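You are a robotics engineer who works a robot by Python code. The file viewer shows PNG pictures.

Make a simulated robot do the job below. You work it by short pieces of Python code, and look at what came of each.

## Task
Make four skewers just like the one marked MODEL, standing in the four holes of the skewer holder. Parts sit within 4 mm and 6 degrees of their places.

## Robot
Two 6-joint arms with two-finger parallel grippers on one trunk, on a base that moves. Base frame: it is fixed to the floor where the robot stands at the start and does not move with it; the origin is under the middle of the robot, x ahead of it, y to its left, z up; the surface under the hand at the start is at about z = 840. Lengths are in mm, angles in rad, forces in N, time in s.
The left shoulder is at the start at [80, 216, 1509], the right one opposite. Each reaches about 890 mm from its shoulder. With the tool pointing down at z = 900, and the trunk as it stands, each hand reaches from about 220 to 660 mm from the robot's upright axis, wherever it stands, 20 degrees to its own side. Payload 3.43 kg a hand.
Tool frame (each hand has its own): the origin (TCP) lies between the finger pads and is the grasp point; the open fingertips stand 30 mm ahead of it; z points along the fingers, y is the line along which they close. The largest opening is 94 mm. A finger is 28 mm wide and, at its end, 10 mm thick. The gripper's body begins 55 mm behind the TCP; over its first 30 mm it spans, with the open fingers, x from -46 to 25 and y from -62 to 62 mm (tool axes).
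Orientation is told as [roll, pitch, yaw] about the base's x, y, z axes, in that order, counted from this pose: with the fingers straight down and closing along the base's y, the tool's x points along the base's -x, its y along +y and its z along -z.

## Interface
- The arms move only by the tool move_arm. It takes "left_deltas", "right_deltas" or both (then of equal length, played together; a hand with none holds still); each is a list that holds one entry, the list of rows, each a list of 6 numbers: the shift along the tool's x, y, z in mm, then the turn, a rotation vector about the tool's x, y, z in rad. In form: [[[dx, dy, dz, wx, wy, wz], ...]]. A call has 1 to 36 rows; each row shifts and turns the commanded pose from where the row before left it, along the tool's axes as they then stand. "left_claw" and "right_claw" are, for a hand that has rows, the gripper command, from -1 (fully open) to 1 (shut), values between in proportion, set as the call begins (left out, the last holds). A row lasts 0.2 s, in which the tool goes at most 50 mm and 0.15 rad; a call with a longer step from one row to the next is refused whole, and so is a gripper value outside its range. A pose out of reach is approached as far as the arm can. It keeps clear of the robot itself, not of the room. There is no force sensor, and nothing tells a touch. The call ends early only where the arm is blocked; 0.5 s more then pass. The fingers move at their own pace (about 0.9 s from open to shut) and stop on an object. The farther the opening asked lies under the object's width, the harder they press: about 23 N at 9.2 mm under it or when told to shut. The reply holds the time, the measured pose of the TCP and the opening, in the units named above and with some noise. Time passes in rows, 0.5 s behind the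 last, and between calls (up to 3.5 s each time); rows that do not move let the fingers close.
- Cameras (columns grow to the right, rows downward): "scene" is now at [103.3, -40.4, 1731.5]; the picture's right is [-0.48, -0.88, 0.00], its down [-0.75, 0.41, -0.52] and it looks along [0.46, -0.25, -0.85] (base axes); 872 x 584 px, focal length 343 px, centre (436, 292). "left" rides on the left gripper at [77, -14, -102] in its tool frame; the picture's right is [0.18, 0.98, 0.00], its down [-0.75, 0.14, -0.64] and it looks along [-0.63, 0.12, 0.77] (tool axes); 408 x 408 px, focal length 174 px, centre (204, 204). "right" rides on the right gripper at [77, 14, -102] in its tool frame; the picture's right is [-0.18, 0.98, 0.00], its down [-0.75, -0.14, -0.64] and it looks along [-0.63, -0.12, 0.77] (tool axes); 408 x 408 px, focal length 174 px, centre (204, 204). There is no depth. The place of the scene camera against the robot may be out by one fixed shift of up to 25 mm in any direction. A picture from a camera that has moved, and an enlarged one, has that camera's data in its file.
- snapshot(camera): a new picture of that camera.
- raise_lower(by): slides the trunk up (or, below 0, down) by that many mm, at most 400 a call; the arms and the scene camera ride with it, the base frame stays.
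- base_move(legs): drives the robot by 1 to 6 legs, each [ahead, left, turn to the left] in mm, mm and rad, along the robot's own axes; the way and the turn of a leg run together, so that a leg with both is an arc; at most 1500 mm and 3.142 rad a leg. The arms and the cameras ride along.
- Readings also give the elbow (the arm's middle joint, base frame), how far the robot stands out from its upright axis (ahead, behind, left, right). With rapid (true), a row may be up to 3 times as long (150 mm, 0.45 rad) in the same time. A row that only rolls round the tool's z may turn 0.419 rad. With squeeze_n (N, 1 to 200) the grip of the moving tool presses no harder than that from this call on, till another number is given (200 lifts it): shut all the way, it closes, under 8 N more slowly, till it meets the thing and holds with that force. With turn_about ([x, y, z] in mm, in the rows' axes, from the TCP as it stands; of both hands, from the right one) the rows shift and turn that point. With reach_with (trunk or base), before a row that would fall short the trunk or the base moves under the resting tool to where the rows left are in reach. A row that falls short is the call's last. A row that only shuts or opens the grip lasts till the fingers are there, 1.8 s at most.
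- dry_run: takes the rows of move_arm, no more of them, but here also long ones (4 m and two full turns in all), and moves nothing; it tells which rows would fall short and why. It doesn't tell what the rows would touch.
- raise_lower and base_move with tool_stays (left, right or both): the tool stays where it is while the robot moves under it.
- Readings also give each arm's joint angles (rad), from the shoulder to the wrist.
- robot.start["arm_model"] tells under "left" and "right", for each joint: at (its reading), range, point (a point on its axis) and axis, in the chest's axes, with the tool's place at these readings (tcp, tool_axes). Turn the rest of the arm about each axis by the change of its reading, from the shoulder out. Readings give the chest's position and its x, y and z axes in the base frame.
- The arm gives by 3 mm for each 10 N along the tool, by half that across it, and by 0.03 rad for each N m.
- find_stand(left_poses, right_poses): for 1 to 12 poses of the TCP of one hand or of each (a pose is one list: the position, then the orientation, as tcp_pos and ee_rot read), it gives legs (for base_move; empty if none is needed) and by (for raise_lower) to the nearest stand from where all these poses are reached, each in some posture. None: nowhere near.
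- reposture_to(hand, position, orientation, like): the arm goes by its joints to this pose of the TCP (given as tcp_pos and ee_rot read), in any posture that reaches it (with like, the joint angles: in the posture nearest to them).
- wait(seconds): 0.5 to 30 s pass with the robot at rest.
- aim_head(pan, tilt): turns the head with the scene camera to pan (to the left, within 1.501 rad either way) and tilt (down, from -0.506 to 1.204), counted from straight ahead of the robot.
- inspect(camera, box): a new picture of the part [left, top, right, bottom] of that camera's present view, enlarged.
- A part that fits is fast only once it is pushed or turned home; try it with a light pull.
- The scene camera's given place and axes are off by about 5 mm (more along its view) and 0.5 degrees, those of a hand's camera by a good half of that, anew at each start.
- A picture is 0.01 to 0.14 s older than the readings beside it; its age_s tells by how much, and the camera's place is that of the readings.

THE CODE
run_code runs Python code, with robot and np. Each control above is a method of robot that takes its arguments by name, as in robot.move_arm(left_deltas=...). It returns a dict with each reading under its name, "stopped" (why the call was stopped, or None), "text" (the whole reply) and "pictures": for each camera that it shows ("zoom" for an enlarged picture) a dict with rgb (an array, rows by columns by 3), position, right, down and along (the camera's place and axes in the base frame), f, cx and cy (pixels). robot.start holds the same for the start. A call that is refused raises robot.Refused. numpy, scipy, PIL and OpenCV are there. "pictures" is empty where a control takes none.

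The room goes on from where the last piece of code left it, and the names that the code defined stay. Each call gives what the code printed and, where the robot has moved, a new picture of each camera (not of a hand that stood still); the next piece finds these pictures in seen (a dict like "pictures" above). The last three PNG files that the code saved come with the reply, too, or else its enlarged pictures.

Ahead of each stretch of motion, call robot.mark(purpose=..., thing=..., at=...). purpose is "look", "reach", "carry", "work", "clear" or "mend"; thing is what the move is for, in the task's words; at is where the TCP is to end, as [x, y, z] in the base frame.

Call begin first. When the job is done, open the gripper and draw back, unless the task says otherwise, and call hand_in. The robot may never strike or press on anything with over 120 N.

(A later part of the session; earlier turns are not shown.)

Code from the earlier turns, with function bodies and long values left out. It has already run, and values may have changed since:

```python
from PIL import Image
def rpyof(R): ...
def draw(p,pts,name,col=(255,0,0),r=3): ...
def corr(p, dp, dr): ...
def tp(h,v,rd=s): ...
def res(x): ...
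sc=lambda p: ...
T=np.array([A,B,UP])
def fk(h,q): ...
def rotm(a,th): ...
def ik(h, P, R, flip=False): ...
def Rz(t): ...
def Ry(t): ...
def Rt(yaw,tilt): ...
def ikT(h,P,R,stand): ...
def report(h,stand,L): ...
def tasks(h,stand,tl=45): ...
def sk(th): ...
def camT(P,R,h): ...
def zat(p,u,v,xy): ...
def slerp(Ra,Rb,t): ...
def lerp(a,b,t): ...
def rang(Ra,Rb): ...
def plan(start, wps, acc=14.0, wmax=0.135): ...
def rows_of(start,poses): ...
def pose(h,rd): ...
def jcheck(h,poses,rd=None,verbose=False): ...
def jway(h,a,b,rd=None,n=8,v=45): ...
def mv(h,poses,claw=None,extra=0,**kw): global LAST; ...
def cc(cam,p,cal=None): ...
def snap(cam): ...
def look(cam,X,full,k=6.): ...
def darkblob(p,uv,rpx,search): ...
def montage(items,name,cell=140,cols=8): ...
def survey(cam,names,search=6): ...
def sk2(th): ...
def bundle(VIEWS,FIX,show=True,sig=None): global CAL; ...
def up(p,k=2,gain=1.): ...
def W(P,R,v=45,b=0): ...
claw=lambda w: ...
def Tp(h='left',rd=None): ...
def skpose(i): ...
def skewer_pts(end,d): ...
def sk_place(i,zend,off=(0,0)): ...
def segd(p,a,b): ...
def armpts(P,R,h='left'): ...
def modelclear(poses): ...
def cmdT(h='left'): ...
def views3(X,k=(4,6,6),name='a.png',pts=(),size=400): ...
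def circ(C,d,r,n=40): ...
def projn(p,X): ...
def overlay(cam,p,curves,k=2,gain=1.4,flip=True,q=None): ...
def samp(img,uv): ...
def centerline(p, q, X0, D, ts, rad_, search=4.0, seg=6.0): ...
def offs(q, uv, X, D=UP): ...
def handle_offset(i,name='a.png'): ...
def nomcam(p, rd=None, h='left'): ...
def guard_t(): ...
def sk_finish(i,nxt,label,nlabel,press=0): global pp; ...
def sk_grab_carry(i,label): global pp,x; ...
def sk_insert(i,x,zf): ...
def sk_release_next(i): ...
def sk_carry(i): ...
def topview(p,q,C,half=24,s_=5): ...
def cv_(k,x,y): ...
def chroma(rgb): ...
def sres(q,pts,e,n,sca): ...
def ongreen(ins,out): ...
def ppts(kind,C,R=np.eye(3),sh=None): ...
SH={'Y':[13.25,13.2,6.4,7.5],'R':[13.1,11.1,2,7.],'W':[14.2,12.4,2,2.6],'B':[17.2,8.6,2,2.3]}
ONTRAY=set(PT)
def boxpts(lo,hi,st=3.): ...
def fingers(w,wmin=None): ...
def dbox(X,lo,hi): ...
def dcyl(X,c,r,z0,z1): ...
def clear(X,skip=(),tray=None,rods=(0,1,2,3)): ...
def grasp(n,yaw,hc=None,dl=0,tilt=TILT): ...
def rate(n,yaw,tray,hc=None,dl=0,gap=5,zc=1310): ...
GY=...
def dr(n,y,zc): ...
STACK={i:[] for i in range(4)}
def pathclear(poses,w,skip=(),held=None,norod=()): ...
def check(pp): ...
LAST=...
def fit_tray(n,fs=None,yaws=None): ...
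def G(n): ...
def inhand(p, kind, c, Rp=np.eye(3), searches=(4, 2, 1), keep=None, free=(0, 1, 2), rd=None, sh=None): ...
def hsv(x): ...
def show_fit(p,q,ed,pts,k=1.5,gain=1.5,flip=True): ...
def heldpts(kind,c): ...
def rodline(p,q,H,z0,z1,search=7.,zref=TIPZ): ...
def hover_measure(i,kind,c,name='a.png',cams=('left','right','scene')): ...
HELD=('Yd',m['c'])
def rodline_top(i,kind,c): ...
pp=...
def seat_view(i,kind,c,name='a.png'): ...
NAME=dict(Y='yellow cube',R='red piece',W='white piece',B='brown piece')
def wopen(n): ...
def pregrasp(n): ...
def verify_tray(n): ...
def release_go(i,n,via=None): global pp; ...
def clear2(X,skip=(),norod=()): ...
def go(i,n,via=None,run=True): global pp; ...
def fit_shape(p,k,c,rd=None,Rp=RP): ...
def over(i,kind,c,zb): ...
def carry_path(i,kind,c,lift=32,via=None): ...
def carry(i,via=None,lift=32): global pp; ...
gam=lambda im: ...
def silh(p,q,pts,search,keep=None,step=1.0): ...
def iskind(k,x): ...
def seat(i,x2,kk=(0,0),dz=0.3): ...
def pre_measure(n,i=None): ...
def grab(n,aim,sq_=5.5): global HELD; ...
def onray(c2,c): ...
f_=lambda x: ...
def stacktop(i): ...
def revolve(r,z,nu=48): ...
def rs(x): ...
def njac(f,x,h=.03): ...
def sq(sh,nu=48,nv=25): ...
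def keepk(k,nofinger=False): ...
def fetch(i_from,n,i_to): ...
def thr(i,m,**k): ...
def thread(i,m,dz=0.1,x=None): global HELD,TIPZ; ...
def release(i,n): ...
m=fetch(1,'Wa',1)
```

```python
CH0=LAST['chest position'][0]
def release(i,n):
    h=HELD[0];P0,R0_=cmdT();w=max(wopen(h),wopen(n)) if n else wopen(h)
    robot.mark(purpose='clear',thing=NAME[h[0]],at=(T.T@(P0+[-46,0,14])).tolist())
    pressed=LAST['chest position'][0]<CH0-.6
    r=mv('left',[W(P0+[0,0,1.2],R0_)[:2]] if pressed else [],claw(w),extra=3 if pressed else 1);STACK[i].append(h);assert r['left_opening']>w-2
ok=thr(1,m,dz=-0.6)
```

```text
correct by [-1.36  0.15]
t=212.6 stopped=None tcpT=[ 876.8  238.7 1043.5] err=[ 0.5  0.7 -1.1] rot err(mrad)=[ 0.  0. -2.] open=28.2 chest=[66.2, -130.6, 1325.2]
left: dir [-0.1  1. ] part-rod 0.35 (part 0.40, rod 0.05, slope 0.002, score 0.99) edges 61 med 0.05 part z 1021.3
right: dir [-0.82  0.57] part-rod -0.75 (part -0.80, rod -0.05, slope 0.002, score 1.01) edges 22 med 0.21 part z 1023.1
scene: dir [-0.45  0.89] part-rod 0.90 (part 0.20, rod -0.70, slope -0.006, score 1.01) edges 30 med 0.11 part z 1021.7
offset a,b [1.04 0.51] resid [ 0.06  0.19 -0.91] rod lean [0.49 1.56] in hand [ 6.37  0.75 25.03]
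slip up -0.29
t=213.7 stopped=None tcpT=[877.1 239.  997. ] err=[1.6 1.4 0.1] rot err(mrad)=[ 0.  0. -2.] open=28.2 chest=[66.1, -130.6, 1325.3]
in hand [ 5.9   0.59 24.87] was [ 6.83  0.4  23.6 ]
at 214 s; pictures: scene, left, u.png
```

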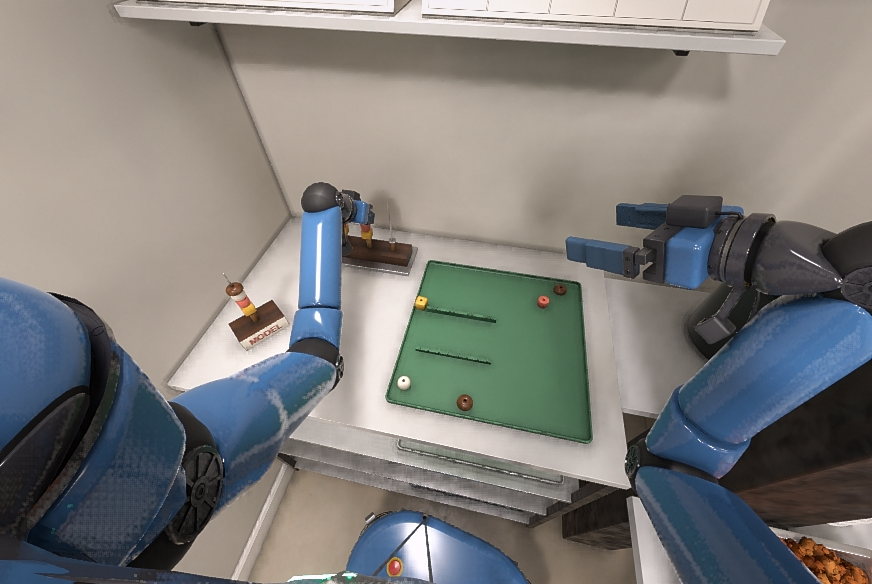

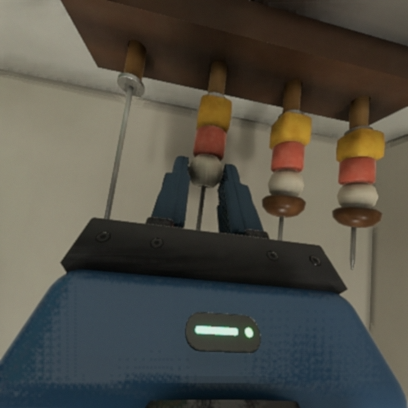

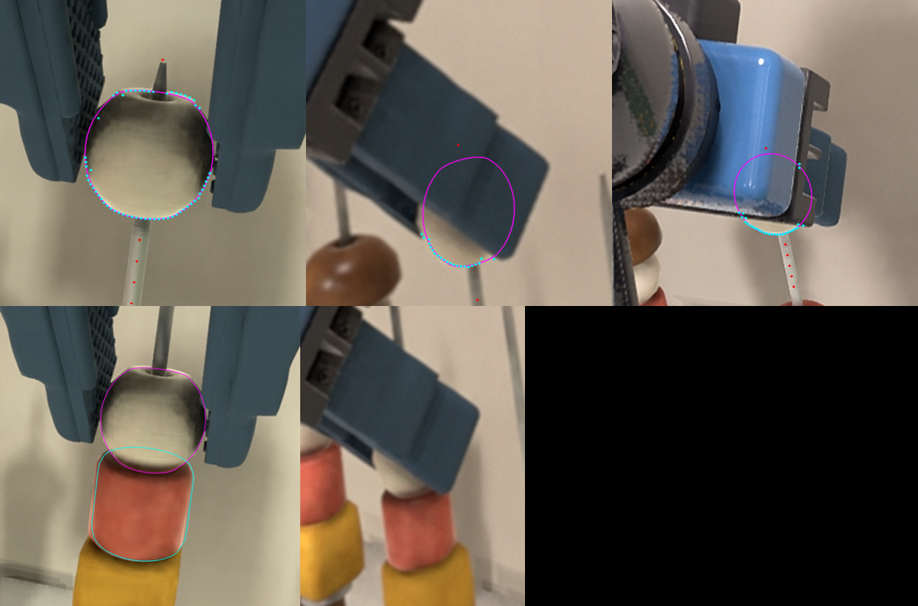

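```python
TOFF=np.array([1.0,-1.2,0]);HOFF=np.array([-2.2,-0.8,0])
print(rate('Ba',GY['Ba'],ONTRAY,zc=1325))
m=fetch(1,'Ba',1)
```

```text
Ba yaw   -10 fing  10.9 body  53.8 reach  316 lim  19 q [-42. -23. 128. -30. -71.  43.] elb [160. 182. 977.]
t=214.6 stopped=None tcpT=[876.7 239.3 997.5] err=[ 1.2  1.7 -0.6] rot err(mrad)=[ 0.  0. -2.] open=45.2 chest=[66.2, -130.7, 1325.2]
Ba seen at offset [-0.06  0.16]
  clearance per row [7, 10, 24, 46, 80, 99, 80, 79, 81, 65, 56, 61, 39, 30, 14, 8] model 169
  16 rows, min reach margin 133, min joint margin 11.3, max joint step 10
   every row is in reach
t=218.3 stopped=None tcpT=[497.1 -92.6 900.5] err=[-2.2  0.2  0.2] rot err(mrad)=[ 2.  3. -0.] open=45.2 chest=[66.0, -130.6, 1325.2]
Ba: aim offset by reading fw 2.4 left 0.1 up -0.1; by camera fw 3.4 left -0.8 up -1.7; edges 94 med 0.17
  aim offset [ 2.52 -1.36 -1.38]
t=219.5 stopped=None tcpT=[498.5 -92.2 876.8] err=[-2.3  0.8  0.2] rot err(mrad)=[ 2.  3. -0.] open=45.2 chest=[66.0, -130.7, 1325.2]
t=220.2 stopped=None tcpT=[498.7 -92.2 876.3] err=[-2.1  0.8 -0.3] rot err(mrad)=[ 2.  3. -0.] open=34.3 chest=[66.0, -130.7, 1325.2]
planned [ 9.19 -0.   25.19] in hand [ 4.55  1.65 30.06] edges 58 med 0.13
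GRIP DOUBTFUL
at 220 s; pictures: scene, left, a.png, p.png, g.png
```

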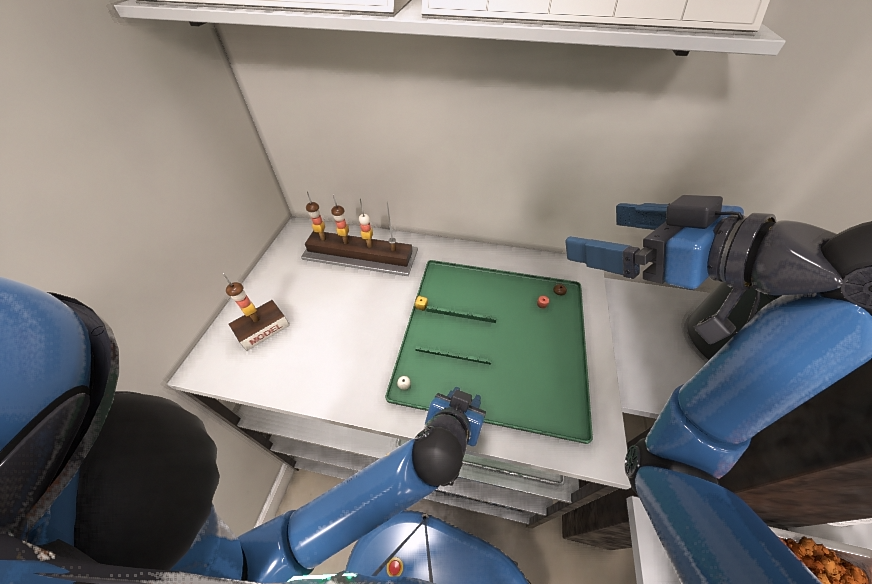

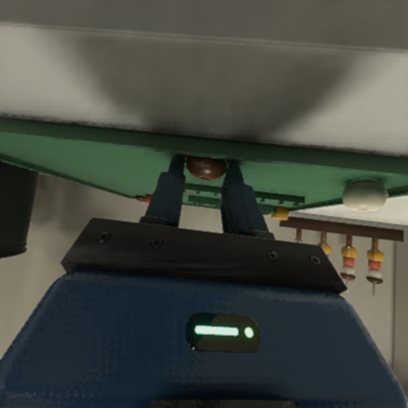

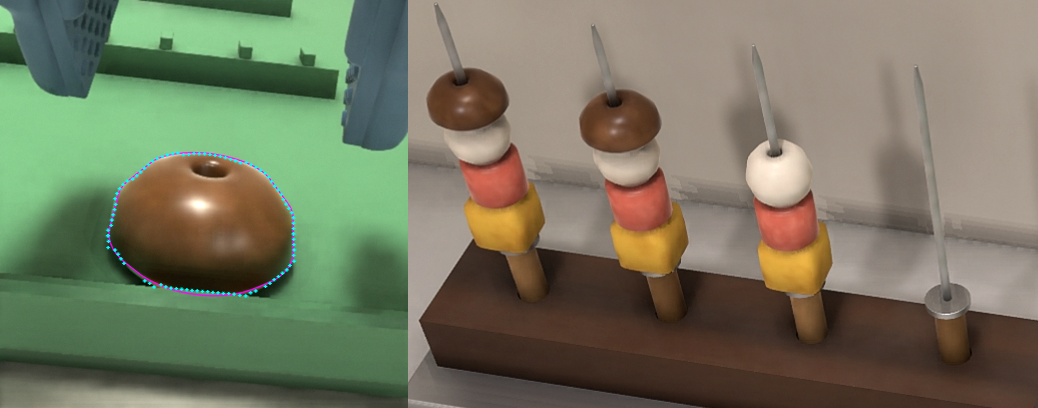

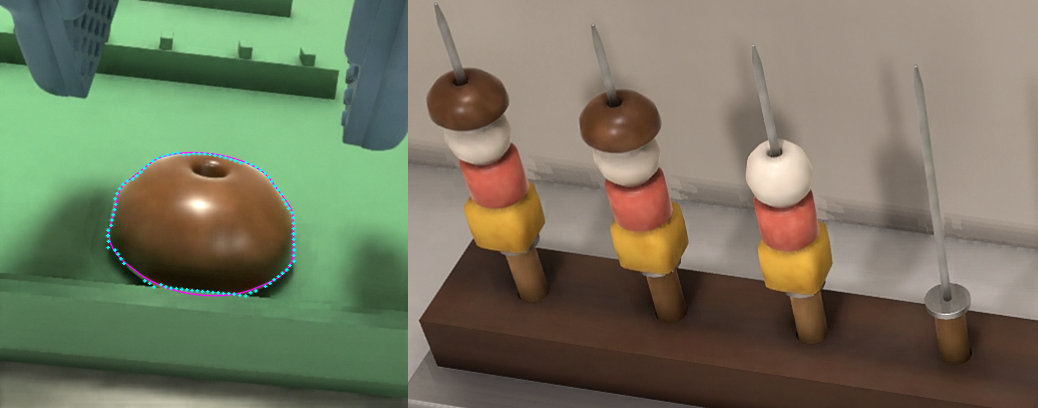

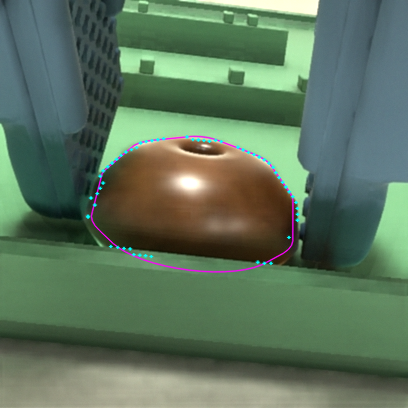

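```python
HELD=('Ba',np.array([8.4,.4,24.9]));ONTRAY.discard('Ba')
m=carry(1)
```

```text
clearance per row [12, 24, 49, 54, 56, 71, 88, 96, 107, 123, 98, 69, 43, 28, 9, 6, 11] model 190
  17 rows, min reach margin 147, min joint margin 12.1, max joint step 9
   every row is in reach
t=224.1 stopped=None tcpT=[ 876.3  238.1 1080.6] err=[ 0.2  0.3 -0.4] rot err(mrad)=[4. 3. 1.] open=34.3 chest=[66.1, -130.7, 1325.2]
left: dir [-0.1   0.99] part-rod 1.34 (part 0.09, rod -1.25, slope -0.001, score 1.02) edges 61 med 0.03 part z 1057.2
right: dir [-0.82  0.57] part-rod 1.81 (part 1.76, rod -0.05, slope 0.000, score 1.01) edges 31 med 0.09 part z 1059.5
scene: dir [-0.45  0.89] part-rod 1.53 (part 1.28, rod -0.25, slope 0.005, score 1.01) edges 40 med 0.04 part z 1058.0
offset a,b [-1.34  1.19] resid [-0.01 -0.03  0.14] rod lean [-1.84 -0.85] in hand [ 7.66  0.75 25.33]
at 224 s; pictures: scene, left, a.png
```

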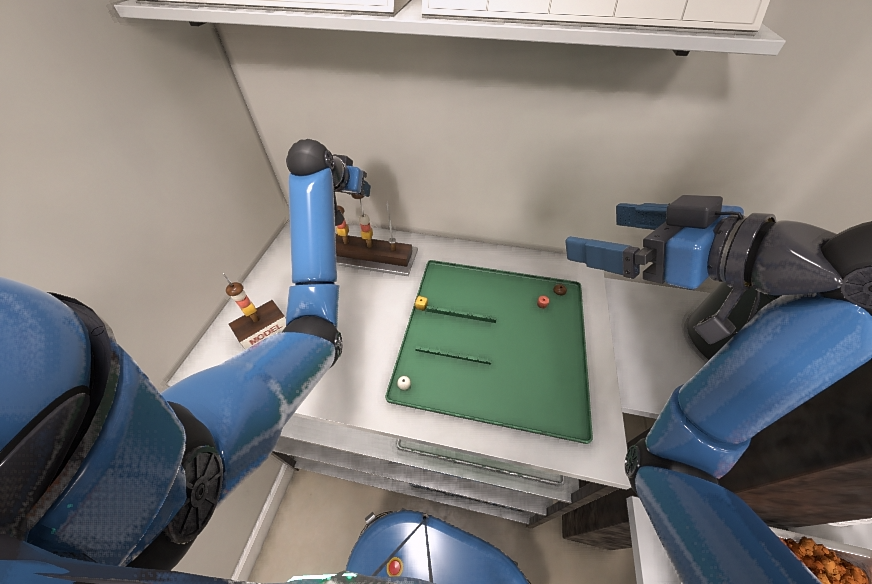

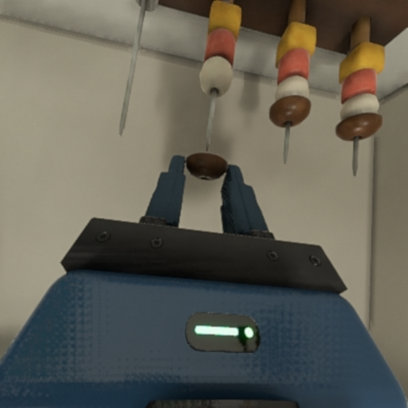

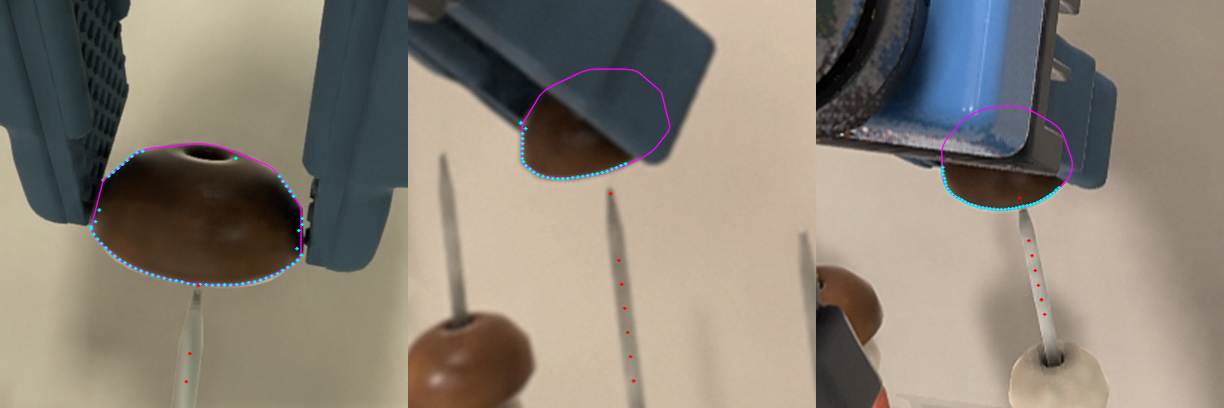

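```python
ETYP=np.array([0.2,0.6]);CH0=LAST['chest position'][0]
ok=thr(1,m,dz=0)
```

```text
correct by [ 1.33 -1.32]
t=225.8 stopped=None tcpT=[ 878.3  235.5 1050.6] err=[ 0.7 -1.  -2.1] rot err(mrad)=[4. 3. 1.] open=34.3 chest=[66.2, -130.7, 1325.2]
left: dir [-0.12  0.99] part-rod -0.79 (part -2.69, rod -1.90, slope -0.005, score 1.01) edges 60 med 0.04 part z 1026.9
right rod not seen
scene rod not seen
slip up -0.34
t=227.0 stopped=None tcpT=[ 878.3  238.9 1019.8] err=[0.8 1.7 0.1] rot err(mrad)=[4. 3. 1.] open=34.3 chest=[66.1, -130.7, 1325.2]
in hand [ 8.66  0.61 24.42] was [ 7.91  0.4  24.86]
at 227 s; pictures: scene, left, u.png
```

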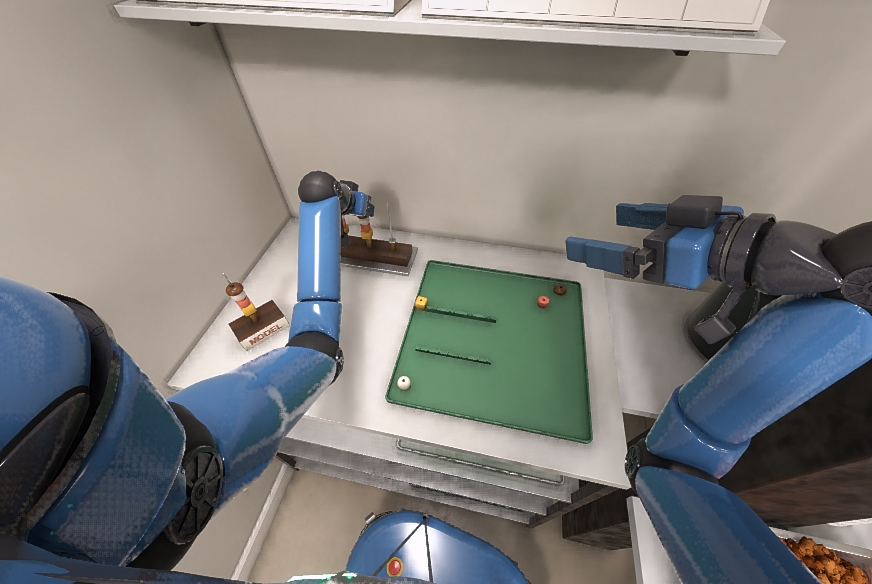

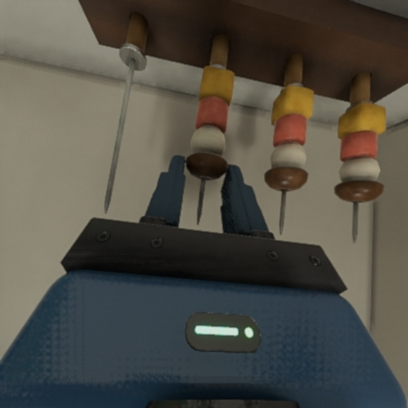

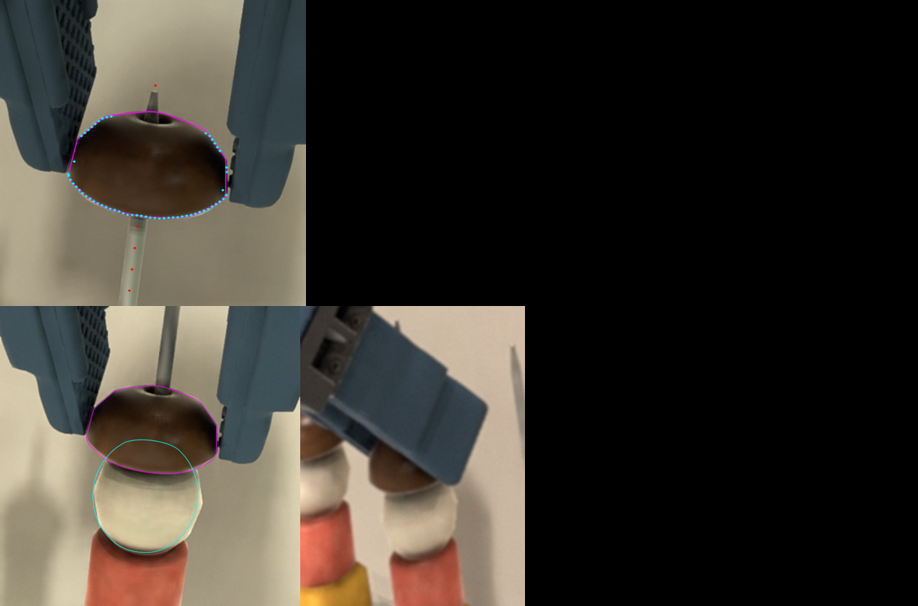

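```python
TOFF=np.array([1.5,-1.0,0]);HOFF=np.array([-1.5,-0.8,0])
release(1,'Yc');it=verify_tray('Yc');aim=go(1,'Yc')
```

```text
t=227.9 stopped=None tcpT=[ 878.2  238.7 1019.7] err=[0.7 1.5 0. ] rot err(mrad)=[-1.  0. -1.] open=45.4 chest=[66.2, -130.7, 1325.2]
Yc seen at offset [-0.2   0.04]
  clearance per row [4, 7, 22, 20, 21, 31, 46, 49, 56, 69, 71, 67, 56, 47, 39, 32, 16, 11] model 145
  18 rows, min reach margin 73, min joint margin 3.5, max joint step 7
   every row is in reach
t=231.9 stopped=None tcpT=[739.8  63.5 908.6] err=[-1.1 -0.1 -1.1] rot err(mrad)=[-0.  2. -4.] open=37.7 chest=[66.2, -130.7, 1325.2]
Yc: aim offset by reading fw -0.3 left 1.2 up 1.1; by camera fw -1.5 left 1.9 up 2.3; edges 81 med 0.06
  aim offset [2.08 0.45 1.9 ]
at 232 s; pictures: scene, left, a.png
```

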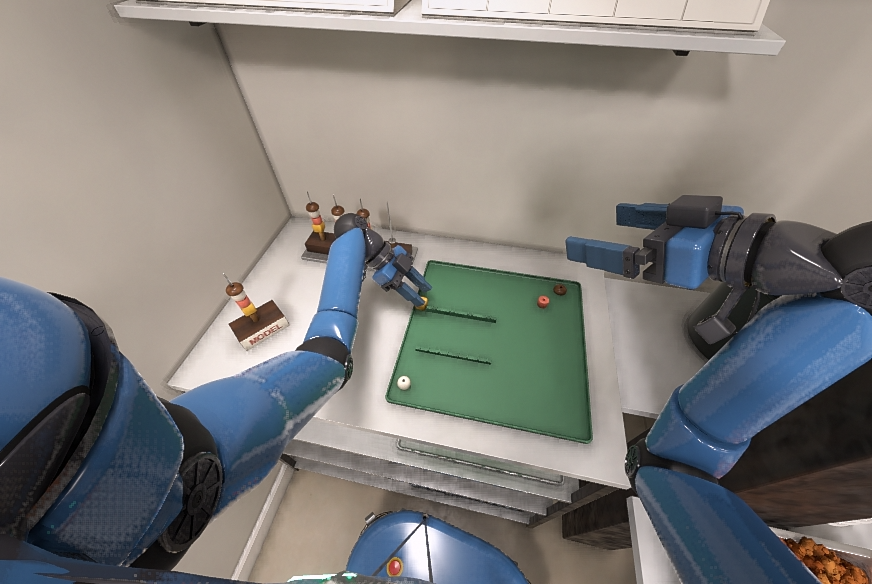

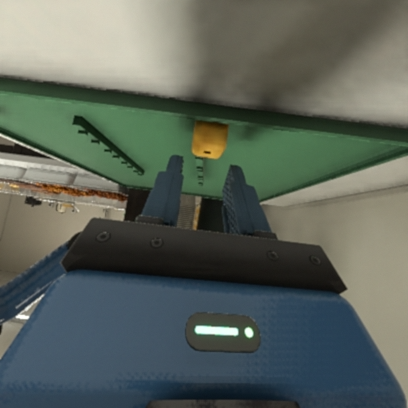

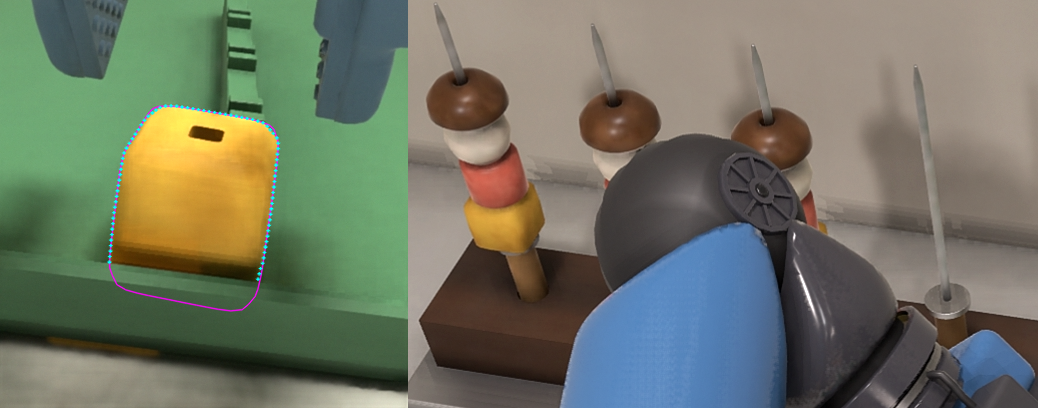

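```python
def carry(i,via=None,lift=32,c0=1.5):
    global pp,CH0
    n,c=HELD;k=n[0];pp=carry_path(i,k,c,lift,via);cl=pathclear(pp,2*SH[k][0],held=heldpts(k,c))
    if check(pp) and cl.min()>c0 and cl[2:].min()>3:
        robot.mark(purpose='carry',thing=NAME[k]+' onto its skewer',at=(T.T@over(i,k,c,stacktop(i))[0]).tolist())
        r=mv('left',pp);CH0=r['chest position'][0];return hover_measure(i,k,c)
    print('NOT MOVED')
m=None
if grab('Yc',aim-[0,0,.5]): m=carry(0,lift=40,c0=0)
```

```text
t=233.1 stopped=None tcpT=[740.9  66.5 880.8] err=[-0.6  1.4 -0.9] rot err(mrad)=[-2.  0.  2.] open=37.7 chest=[66.2, -130.6, 1325.2]
t=234.2 stopped=None tcpT=[740.6  66.3 881.1] err=[-0.9  1.2 -0.6] rot err(mrad)=[ 3.  3. -3.] open=24.7 chest=[66.2, -130.7, 1325.2]
planned [ 7.49 -0.   23.49] in hand [ 6.23  0.96 24.31] edges 41 med 0.03
  clearance per row [4, 16, 37, 51, 67, 79, 77, 73, 73, 77, 75, 65, 54, 45, 32, 12, 5, 5] model 174
  18 rows, min reach margin 63, min joint margin 5.6, max joint step 7
   every row is in reach
t=238.2 stopped=None tcpT=[ 877.1  167.9 1082.3] err=[ 0.6  0.2 -1.2] rot err(mrad)=[-1.  1.  1.] open=24.7 chest=[66.2, -130.8, 1325.2]
left: dir [-0.1   0.99] part-rod -0.51 (part -0.61, rod -0.10, slope 0.000, score 0.95) edges 62 med 0.05 part z 1060.5
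right: dir [-0.78  0.62] part-rod -1.01 (part -0.71, rod 0.30, slope 0.000, score 0.81) edges 37 med 0.12 part z 1062.3
scene: dir [-0.37  0.93] part-rod -0.58 (part -0.33, rod 0.25, slope 0.000, score 1.01) edges 39 med 0.06 part z 1062.1
offset a,b [ 0.93 -0.41] resid [ 0.01  0.02 -0.15] rod lean [-0.  0.] in hand [ 7.62  0.23 23.16]
at 238 s; pictures: scene, left, g.png, a.png
```

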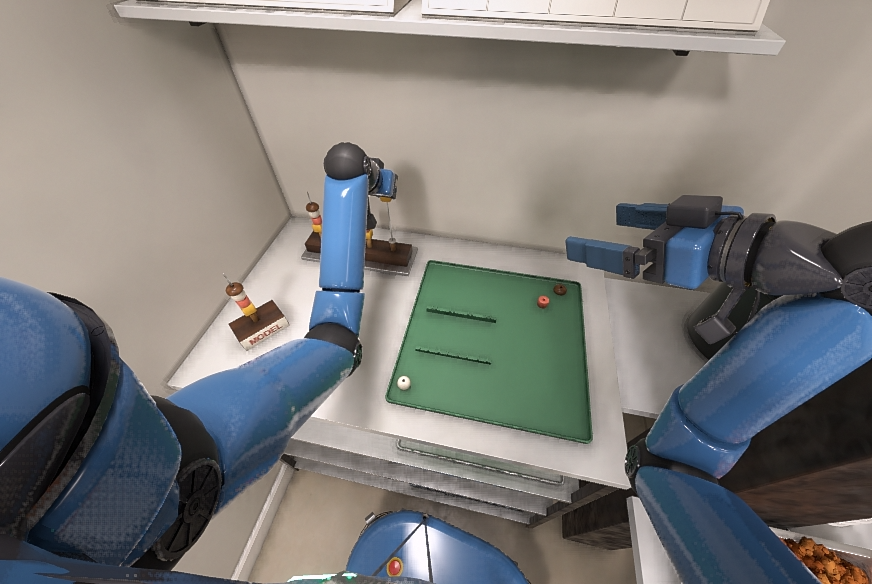

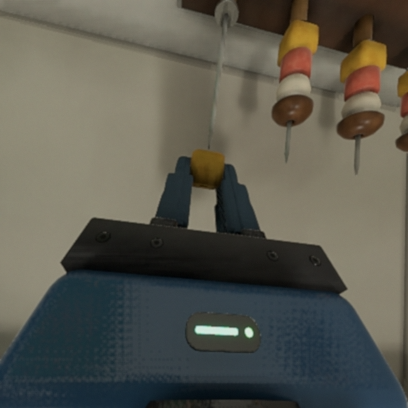

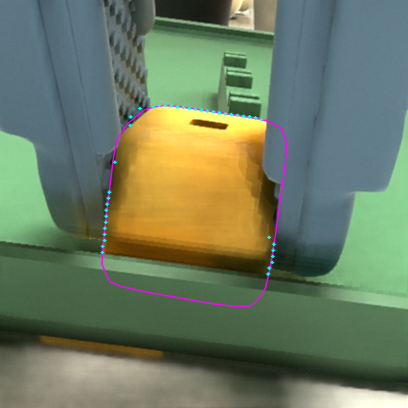

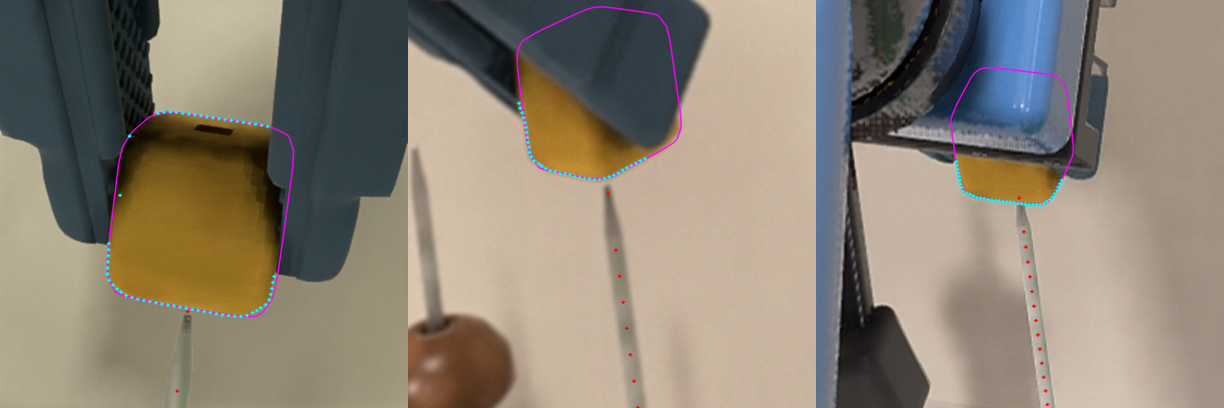

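```python
ok=thr(0,m,dz=0.3)
```

```text
correct by [-0.76  0.25]
t=240.0 stopped=None tcpT=[ 876.8  169.2 1046.7] err=[1.  1.2 0.6] rot err(mrad)=[-2.  1. -0.] open=24.7 chest=[66.2, -130.7, 1325.2]
left: dir [-0.09  1.  ] part-rod -0.29 (part 0.86, rod 1.15, slope 0.004, score 0.97) edges 64 med 0.06 part z 1025.0
right: dir [-0.78  0.62] part-rod 1.79 (part 0.14, rod -1.65, slope 0.004, score 0.79) edges 38 med 0.07 part z 1025.6
scene: dir [-0.37  0.93] part-rod -0.07 (part 0.33, rod 0.40, slope 0.001, score 1.02) edges 34 med 0.07 part z 1025.6
offset a,b [-2.63 -0.58] resid [-0.04 -0.09  0.5 ] rod lean [-1.57  3.64] in hand [ 7.6   0.43 23.  ]
slip up 0.1
CHECK
at 240 s; pictures: scene, left, t.png
```

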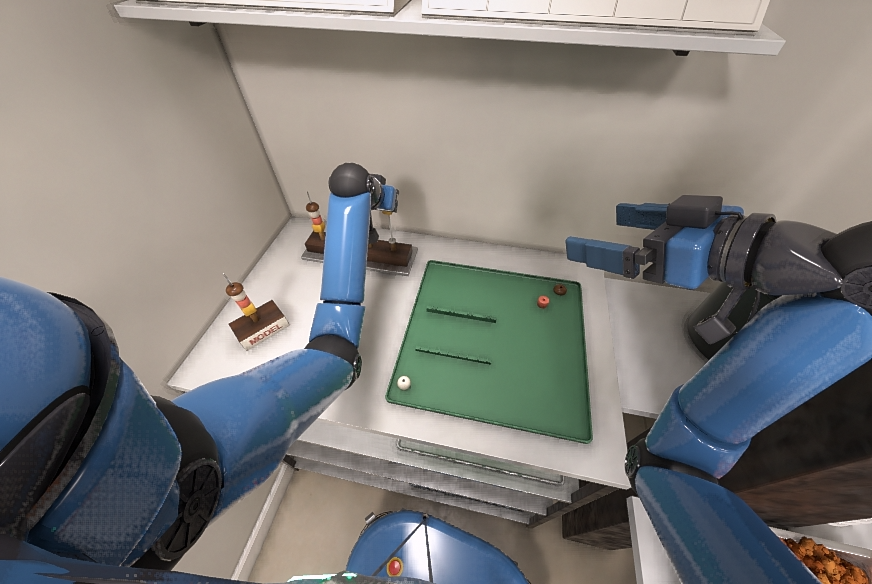

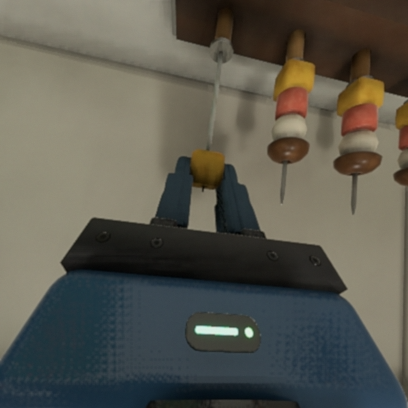

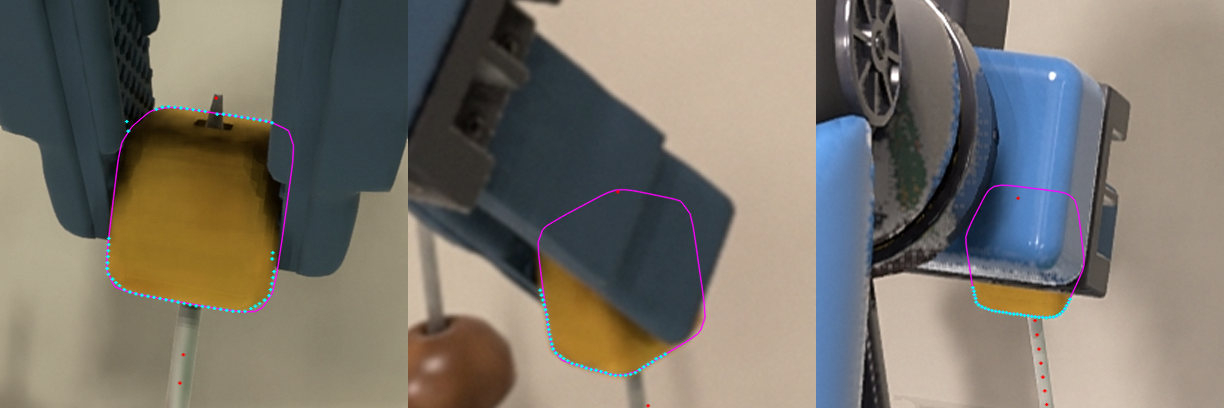

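```python
seat(0,[0,-0.2],(0,0),0.3);Image.open('a.png').resize((700,400)).save('a.png')
```

```text
t=241.7 stopped=None tcpT=[876.2 168.8 951.6] err=[0.4 0.6 0.2] rot err(mrad)=[-1. -2. -1.] open=24.7 chest=[66.1, -130.7, 1325.2]
in hand [ 7.65  0.72 23.14] was [ 7.38  0.4  23.59]
at 242 s; pictures: scene, left, a.png
```

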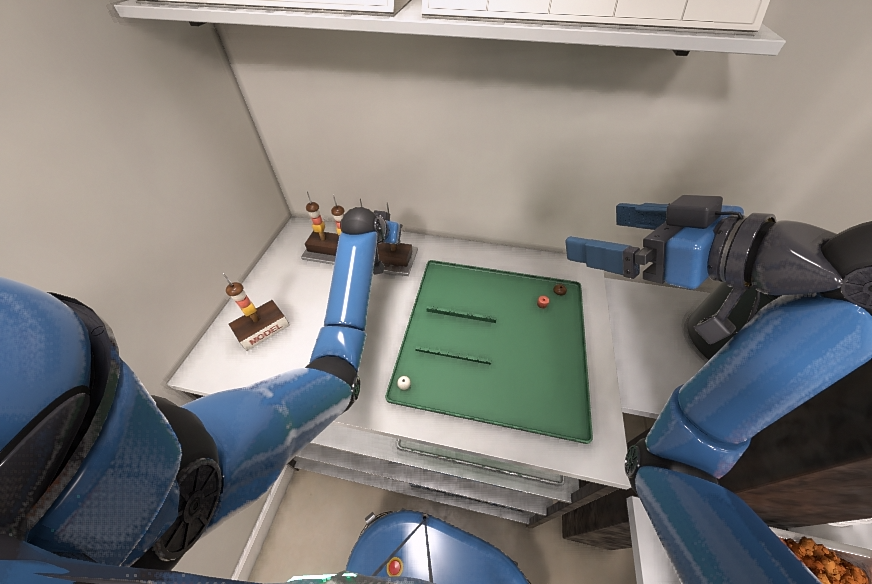

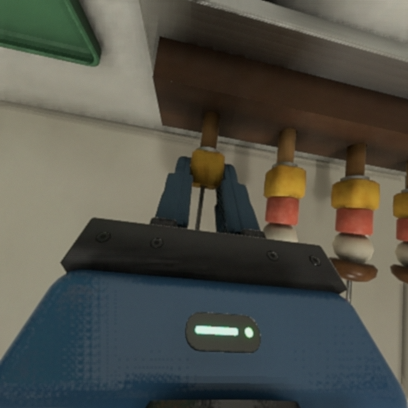

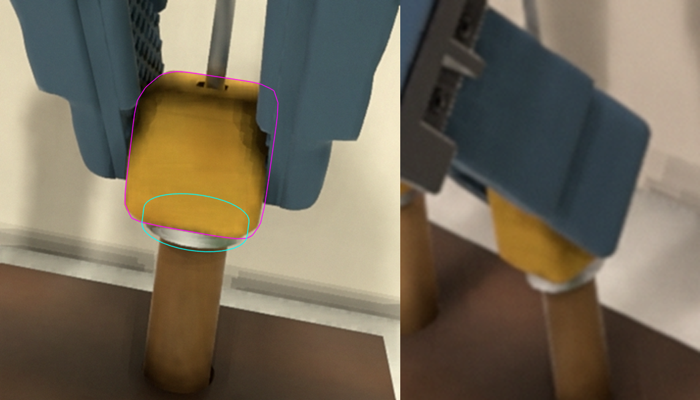

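```python
print(rate('Rd',GY['Rd'],ONTRAY,zc=1325))
m=fetch(0,'Rd',0)
```

```text
Rd yaw   -12 fing  27.3 body  55.9 reach   74 lim  60 q [-27.  30.  66. -21. -55.  30.] elb [ 395.  -26. 1028.]
t=242.5 stopped=None tcpT=[874.8 169.5 951.6] err=[-0.9  1.4  0.2] rot err(mrad)=[-1. -2. -1.] open=38.0 chest=[66.1, -130.7, 1325.2]
Rd seen at offset [-0.35  0.29]
  clearance per row [5, 5, 18, 23, 48, 67, 78, 94, 91, 87, 54, 34, 29, 14, 9] model 210
  15 rows, min reach margin 82, min joint margin 43.0, max joint step 6
   every row is in reach
t=246.0 stopped=None tcpT=[ 796.6 -246.1  905. ] err=[ 0.4  0.3 -0.7] rot err(mrad)=[ 1. -1.  5.] open=38.0 chest=[66.0, -130.7, 1325.2]
Rd: aim offset by reading fw -0.4 left -0.5 up 0.7; by camera fw 0.8 left -0.6 up 0.4; edges 100 med 0.05
  aim offset [-0.09 -0.69  0.73]
t=247.3 stopped=None tcpT=[ 793.7 -246.3  879.1] err=[-0.9 -0.2 -0.9] rot err(mrad)=[-1. -0.  4.] open=38.0 chest=[66.1, -130.8, 1325.2]
t=248.0 stopped=None tcpT=[ 793.9 -246.3  878.7] err=[-0.7 -0.2 -1.3] rot err(mrad)=[ 1. -1.  5.] open=25.2 chest=[66.1, -130.8, 1325.2]
planned [ 8.2  0.  24.2] in hand [ 8.63  0.56 23.54] edges 56 med 0.08
  clearance per row [30, 43, 66, 92, 96, 111, 127, 143, 128, 91, 55, 30, 14, 5, 5] model 236
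  15 rows, min reach margin 75, min joint margin 27.1, max joint step 7
   every row is in reach
t=251.4 stopped=None tcpT=[ 875.7  166.3 1082.5] err=[-1.6 -1.4 -0.6] rot err(mrad)=[-1.  2.  3.] open=25.1 chest=[66.3, -130.7, 1325.2]
left: dir [-0.12  0.99] part-rod -1.86 (part -1.36, rod 0.50, slope -0.004, score 1.01) edges 50 med 0.11 part z 1059.5
right: dir [-0.79  0.62] part-rod -1.63 (part -0.98, rod 0.65, slope 0.002, score 0.88) edges 30 med 0.11 part z 1060.2
scene: dir [-0.37  0.93] part-rod -1.83 (part -1.53, rod 0.30, slope 0.000, score 1.01) edges 35 med 0.06 part z 1060.9
offset a,b [ 0.65 -1.79] resid [ 0.01  0.01 -0.07] rod lean [-6.6  -4.65] in hand [ 7.94  0.94 24.58]
at 251 s; pictures: scene, left, s.png
```

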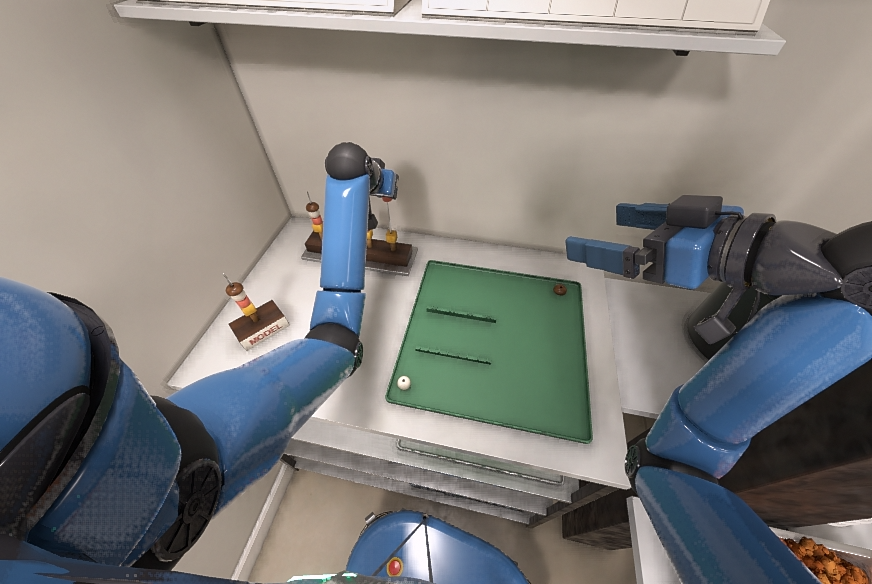

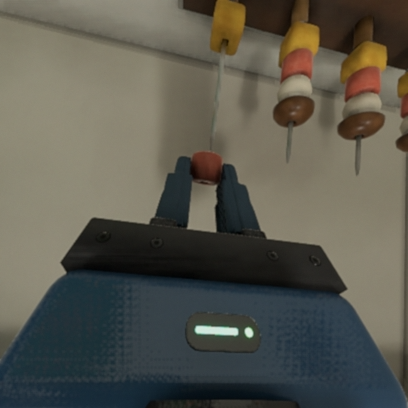

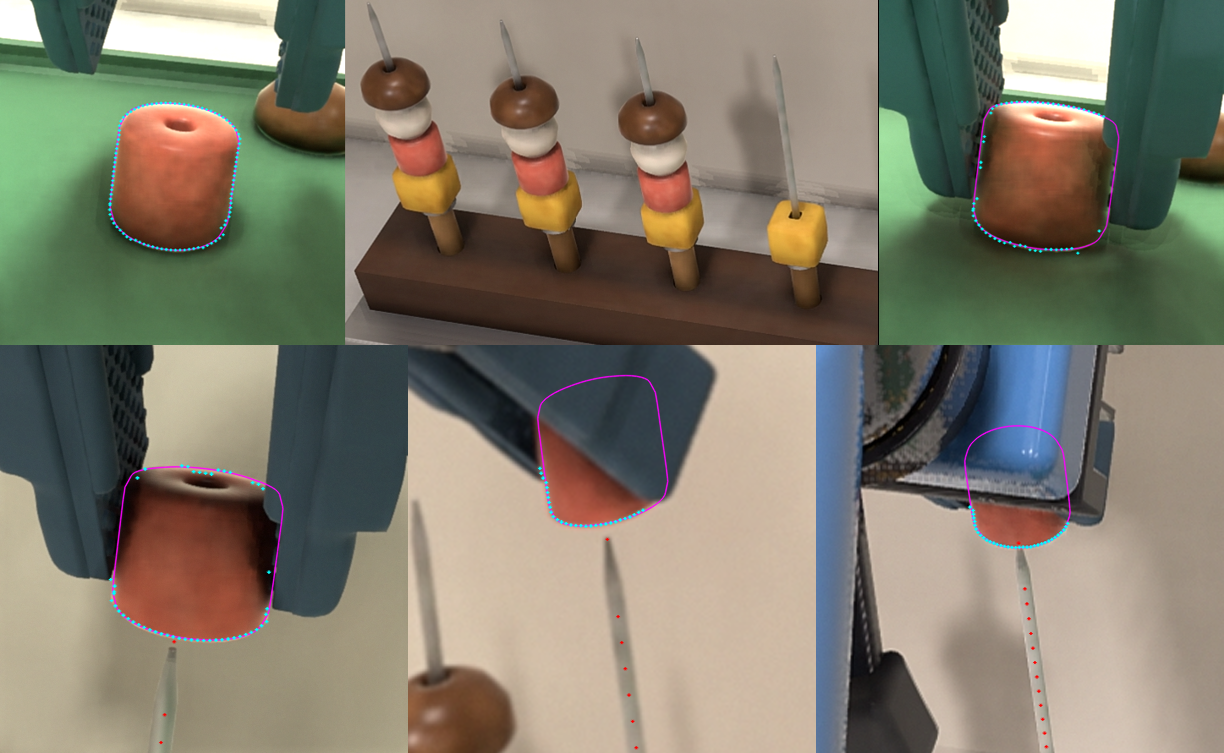

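```python
ok=thr(0,m,dz=0.3)
```

```text
correct by [-1.38  1.  ]
t=253.8 stopped=None tcpT=[ 876.1  171.4 1046.2] err=[ 0.1  2.7 -0.4] rot err(mrad)=[-1.  2.  3.] open=25.1 chest=[66.2, -130.7, 1325.2]
left: dir [-0.08  1.  ] part-rod 0.70 (part 3.75, rod 3.05, slope 0.010, score 0.93) edges 52 med 0.09 part z 1023.3
right: dir [-0.79  0.62] part-rod 0.43 (part 1.88, rod 1.45, slope 0.006, score 0.85) edges 32 med 0.08 part z 1023.4
scene: dir [-0.37  0.93] part-rod 0.99 (part 2.39, rod 1.40, slope 0.006, score 1.02) edges 30 med 0.09 part z 1024.0
offset a,b [-0.04  0.72] resid [ 0.02  0.05 -0.31] rod lean [0.8  9.88] in hand [ 8.13  1.03 24.24]
slip up -0.0
t=255.3 stopped=None tcpT=[875.3 169.1 975.7] err=[-0.7  0.9 -0.6] rot err(mrad)=[-1.  2.  3.] open=25.1 chest=[66.2, -130.7, 1325.2]
in hand [ 7.66  0.97 25.35] was [ 8.2  0.4 24.1]
at 255 s; pictures: scene, left, u.png
```

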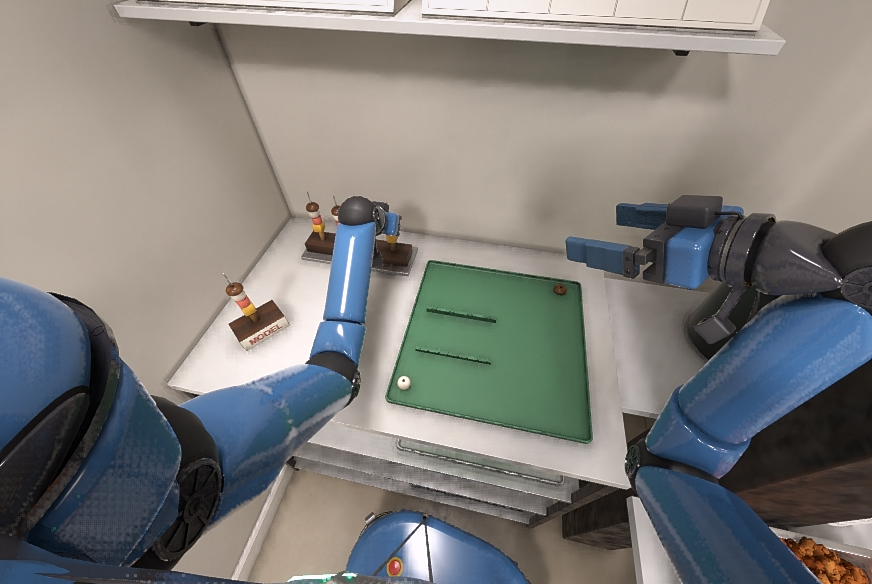

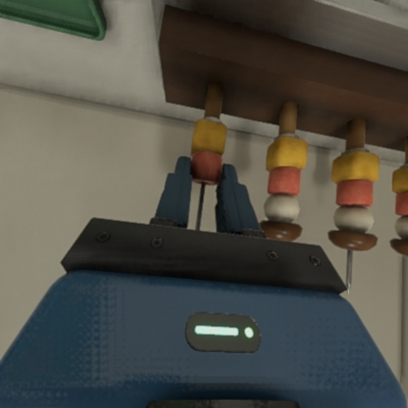

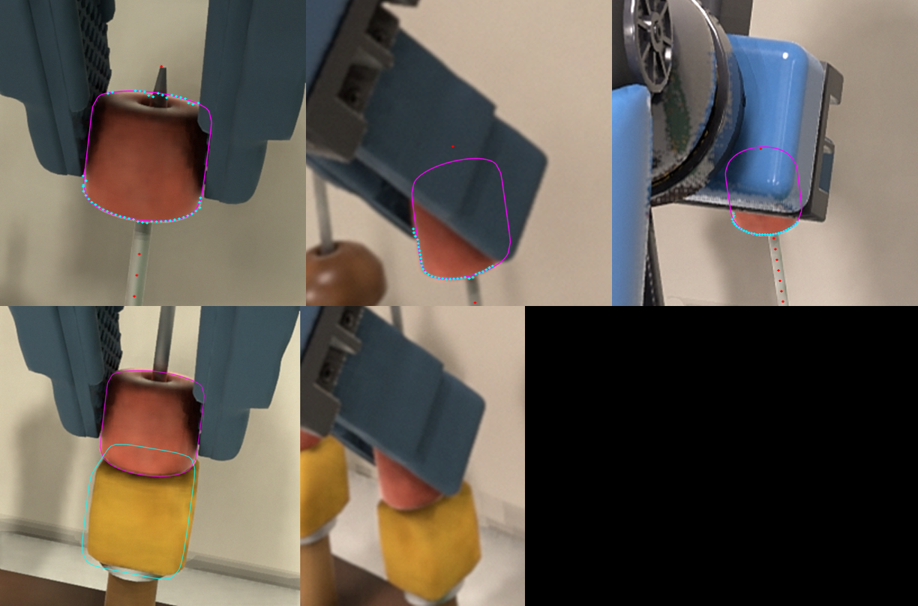

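```python
print(rate('Wb',GY['Wb'],ONTRAY,zc=1325))
m=fetch(0,'Wb',0)
```

```text
Wb yaw    46 fing   5.5 body  43.7 reach  290 lim  14 q [ -32.  -15.  122.  -46. -101.   76.] elb [181. 139. 966.]
t=256.1 stopped=None tcpT=[874.9 169.9 976.9] err=[-1.1  1.7  0.6] rot err(mrad)=[-1.  2.  3.] open=39.2 chest=[66.1, -130.7, 1325.2]
Wb seen at offset [-0.59  0.05]
  clearance per row [6, 9, 26, 57, 99, 87, 78, 70, 57, 47, 31, 14, 8] model 215
  13 rows, min reach margin 138, min joint margin 9.8, max joint step 11
   every row is in reach
t=259.2 stopped=None tcpT=[516.8  31.6 904.9] err=[ 0.3  0.7 -2.3] rot err(mrad)=[2. 5. 1.] open=39.2 chest=[66.1, -130.7, 1325.2]
Wb: aim offset by reading fw -0.6 left -0.5 up 2.3; by camera fw -1.7 left -1.7 up 2.7; edges 82 med 0.19
  aim offset [ 0.48 -1.85  2.31]
t=260.3 stopped=None tcpT=[514.7  31.7 880.6] err=[-0.8  1.6 -1. ] rot err(mrad)=[ 2.  5. -1.] open=39.2 chest=[66.1, -130.7, 1325.2]
t=261.4 stopped=None tcpT=[515.   31.6 881.1] err=[-0.5  1.5 -0.5] rot err(mrad)=[ 1.  4. -2.] open=27.8 chest=[66.1, -130.7, 1325.2]
planned [ 7.67  0.   23.67] in hand [ 8.45  1.07 26.1 ] edges 81 med 0.1
  clearance per row [15, 28, 43, 57, 78, 100, 120, 138, 97, 58, 33, 16, 5, 5] model 236
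  14 rows, min reach margin 161, min joint margin 11.3, max joint step 11
   every row is in reach
t=264.7 stopped=None tcpT=[ 877.   170.2 1086.3] err=[-0.1  2.5  1.3] rot err(mrad)=[-3.  4.  1.] open=27.8 chest=[66.1, -130.7, 1325.2]
left: dir [-0.09  1.  ] part-rod 0.98 (part 2.38, rod 1.40, slope 0.000, score 1.02) edges 68 med 0.07 part z 1061.7
right: dir [-0.79  0.62] part-rod 0.35 (part 0.95, rod 0.60, slope 0.002, score 0.97) edges 29 med 0.23 part z 1061.7
scene: dir [-0.37  0.93] part-rod 1.13 (part 1.33, rod 0.20, slope -0.002, score 1.01) edges 42 med 0.19 part z 1061.7
offset a,b [0.31 1.04] resid [ 0.02  0.05 -0.29] rod lean [-2.3  -0.39] in hand [ 8.52  1.1  26.25]
at 265 s; pictures: scene, left, s.png
```

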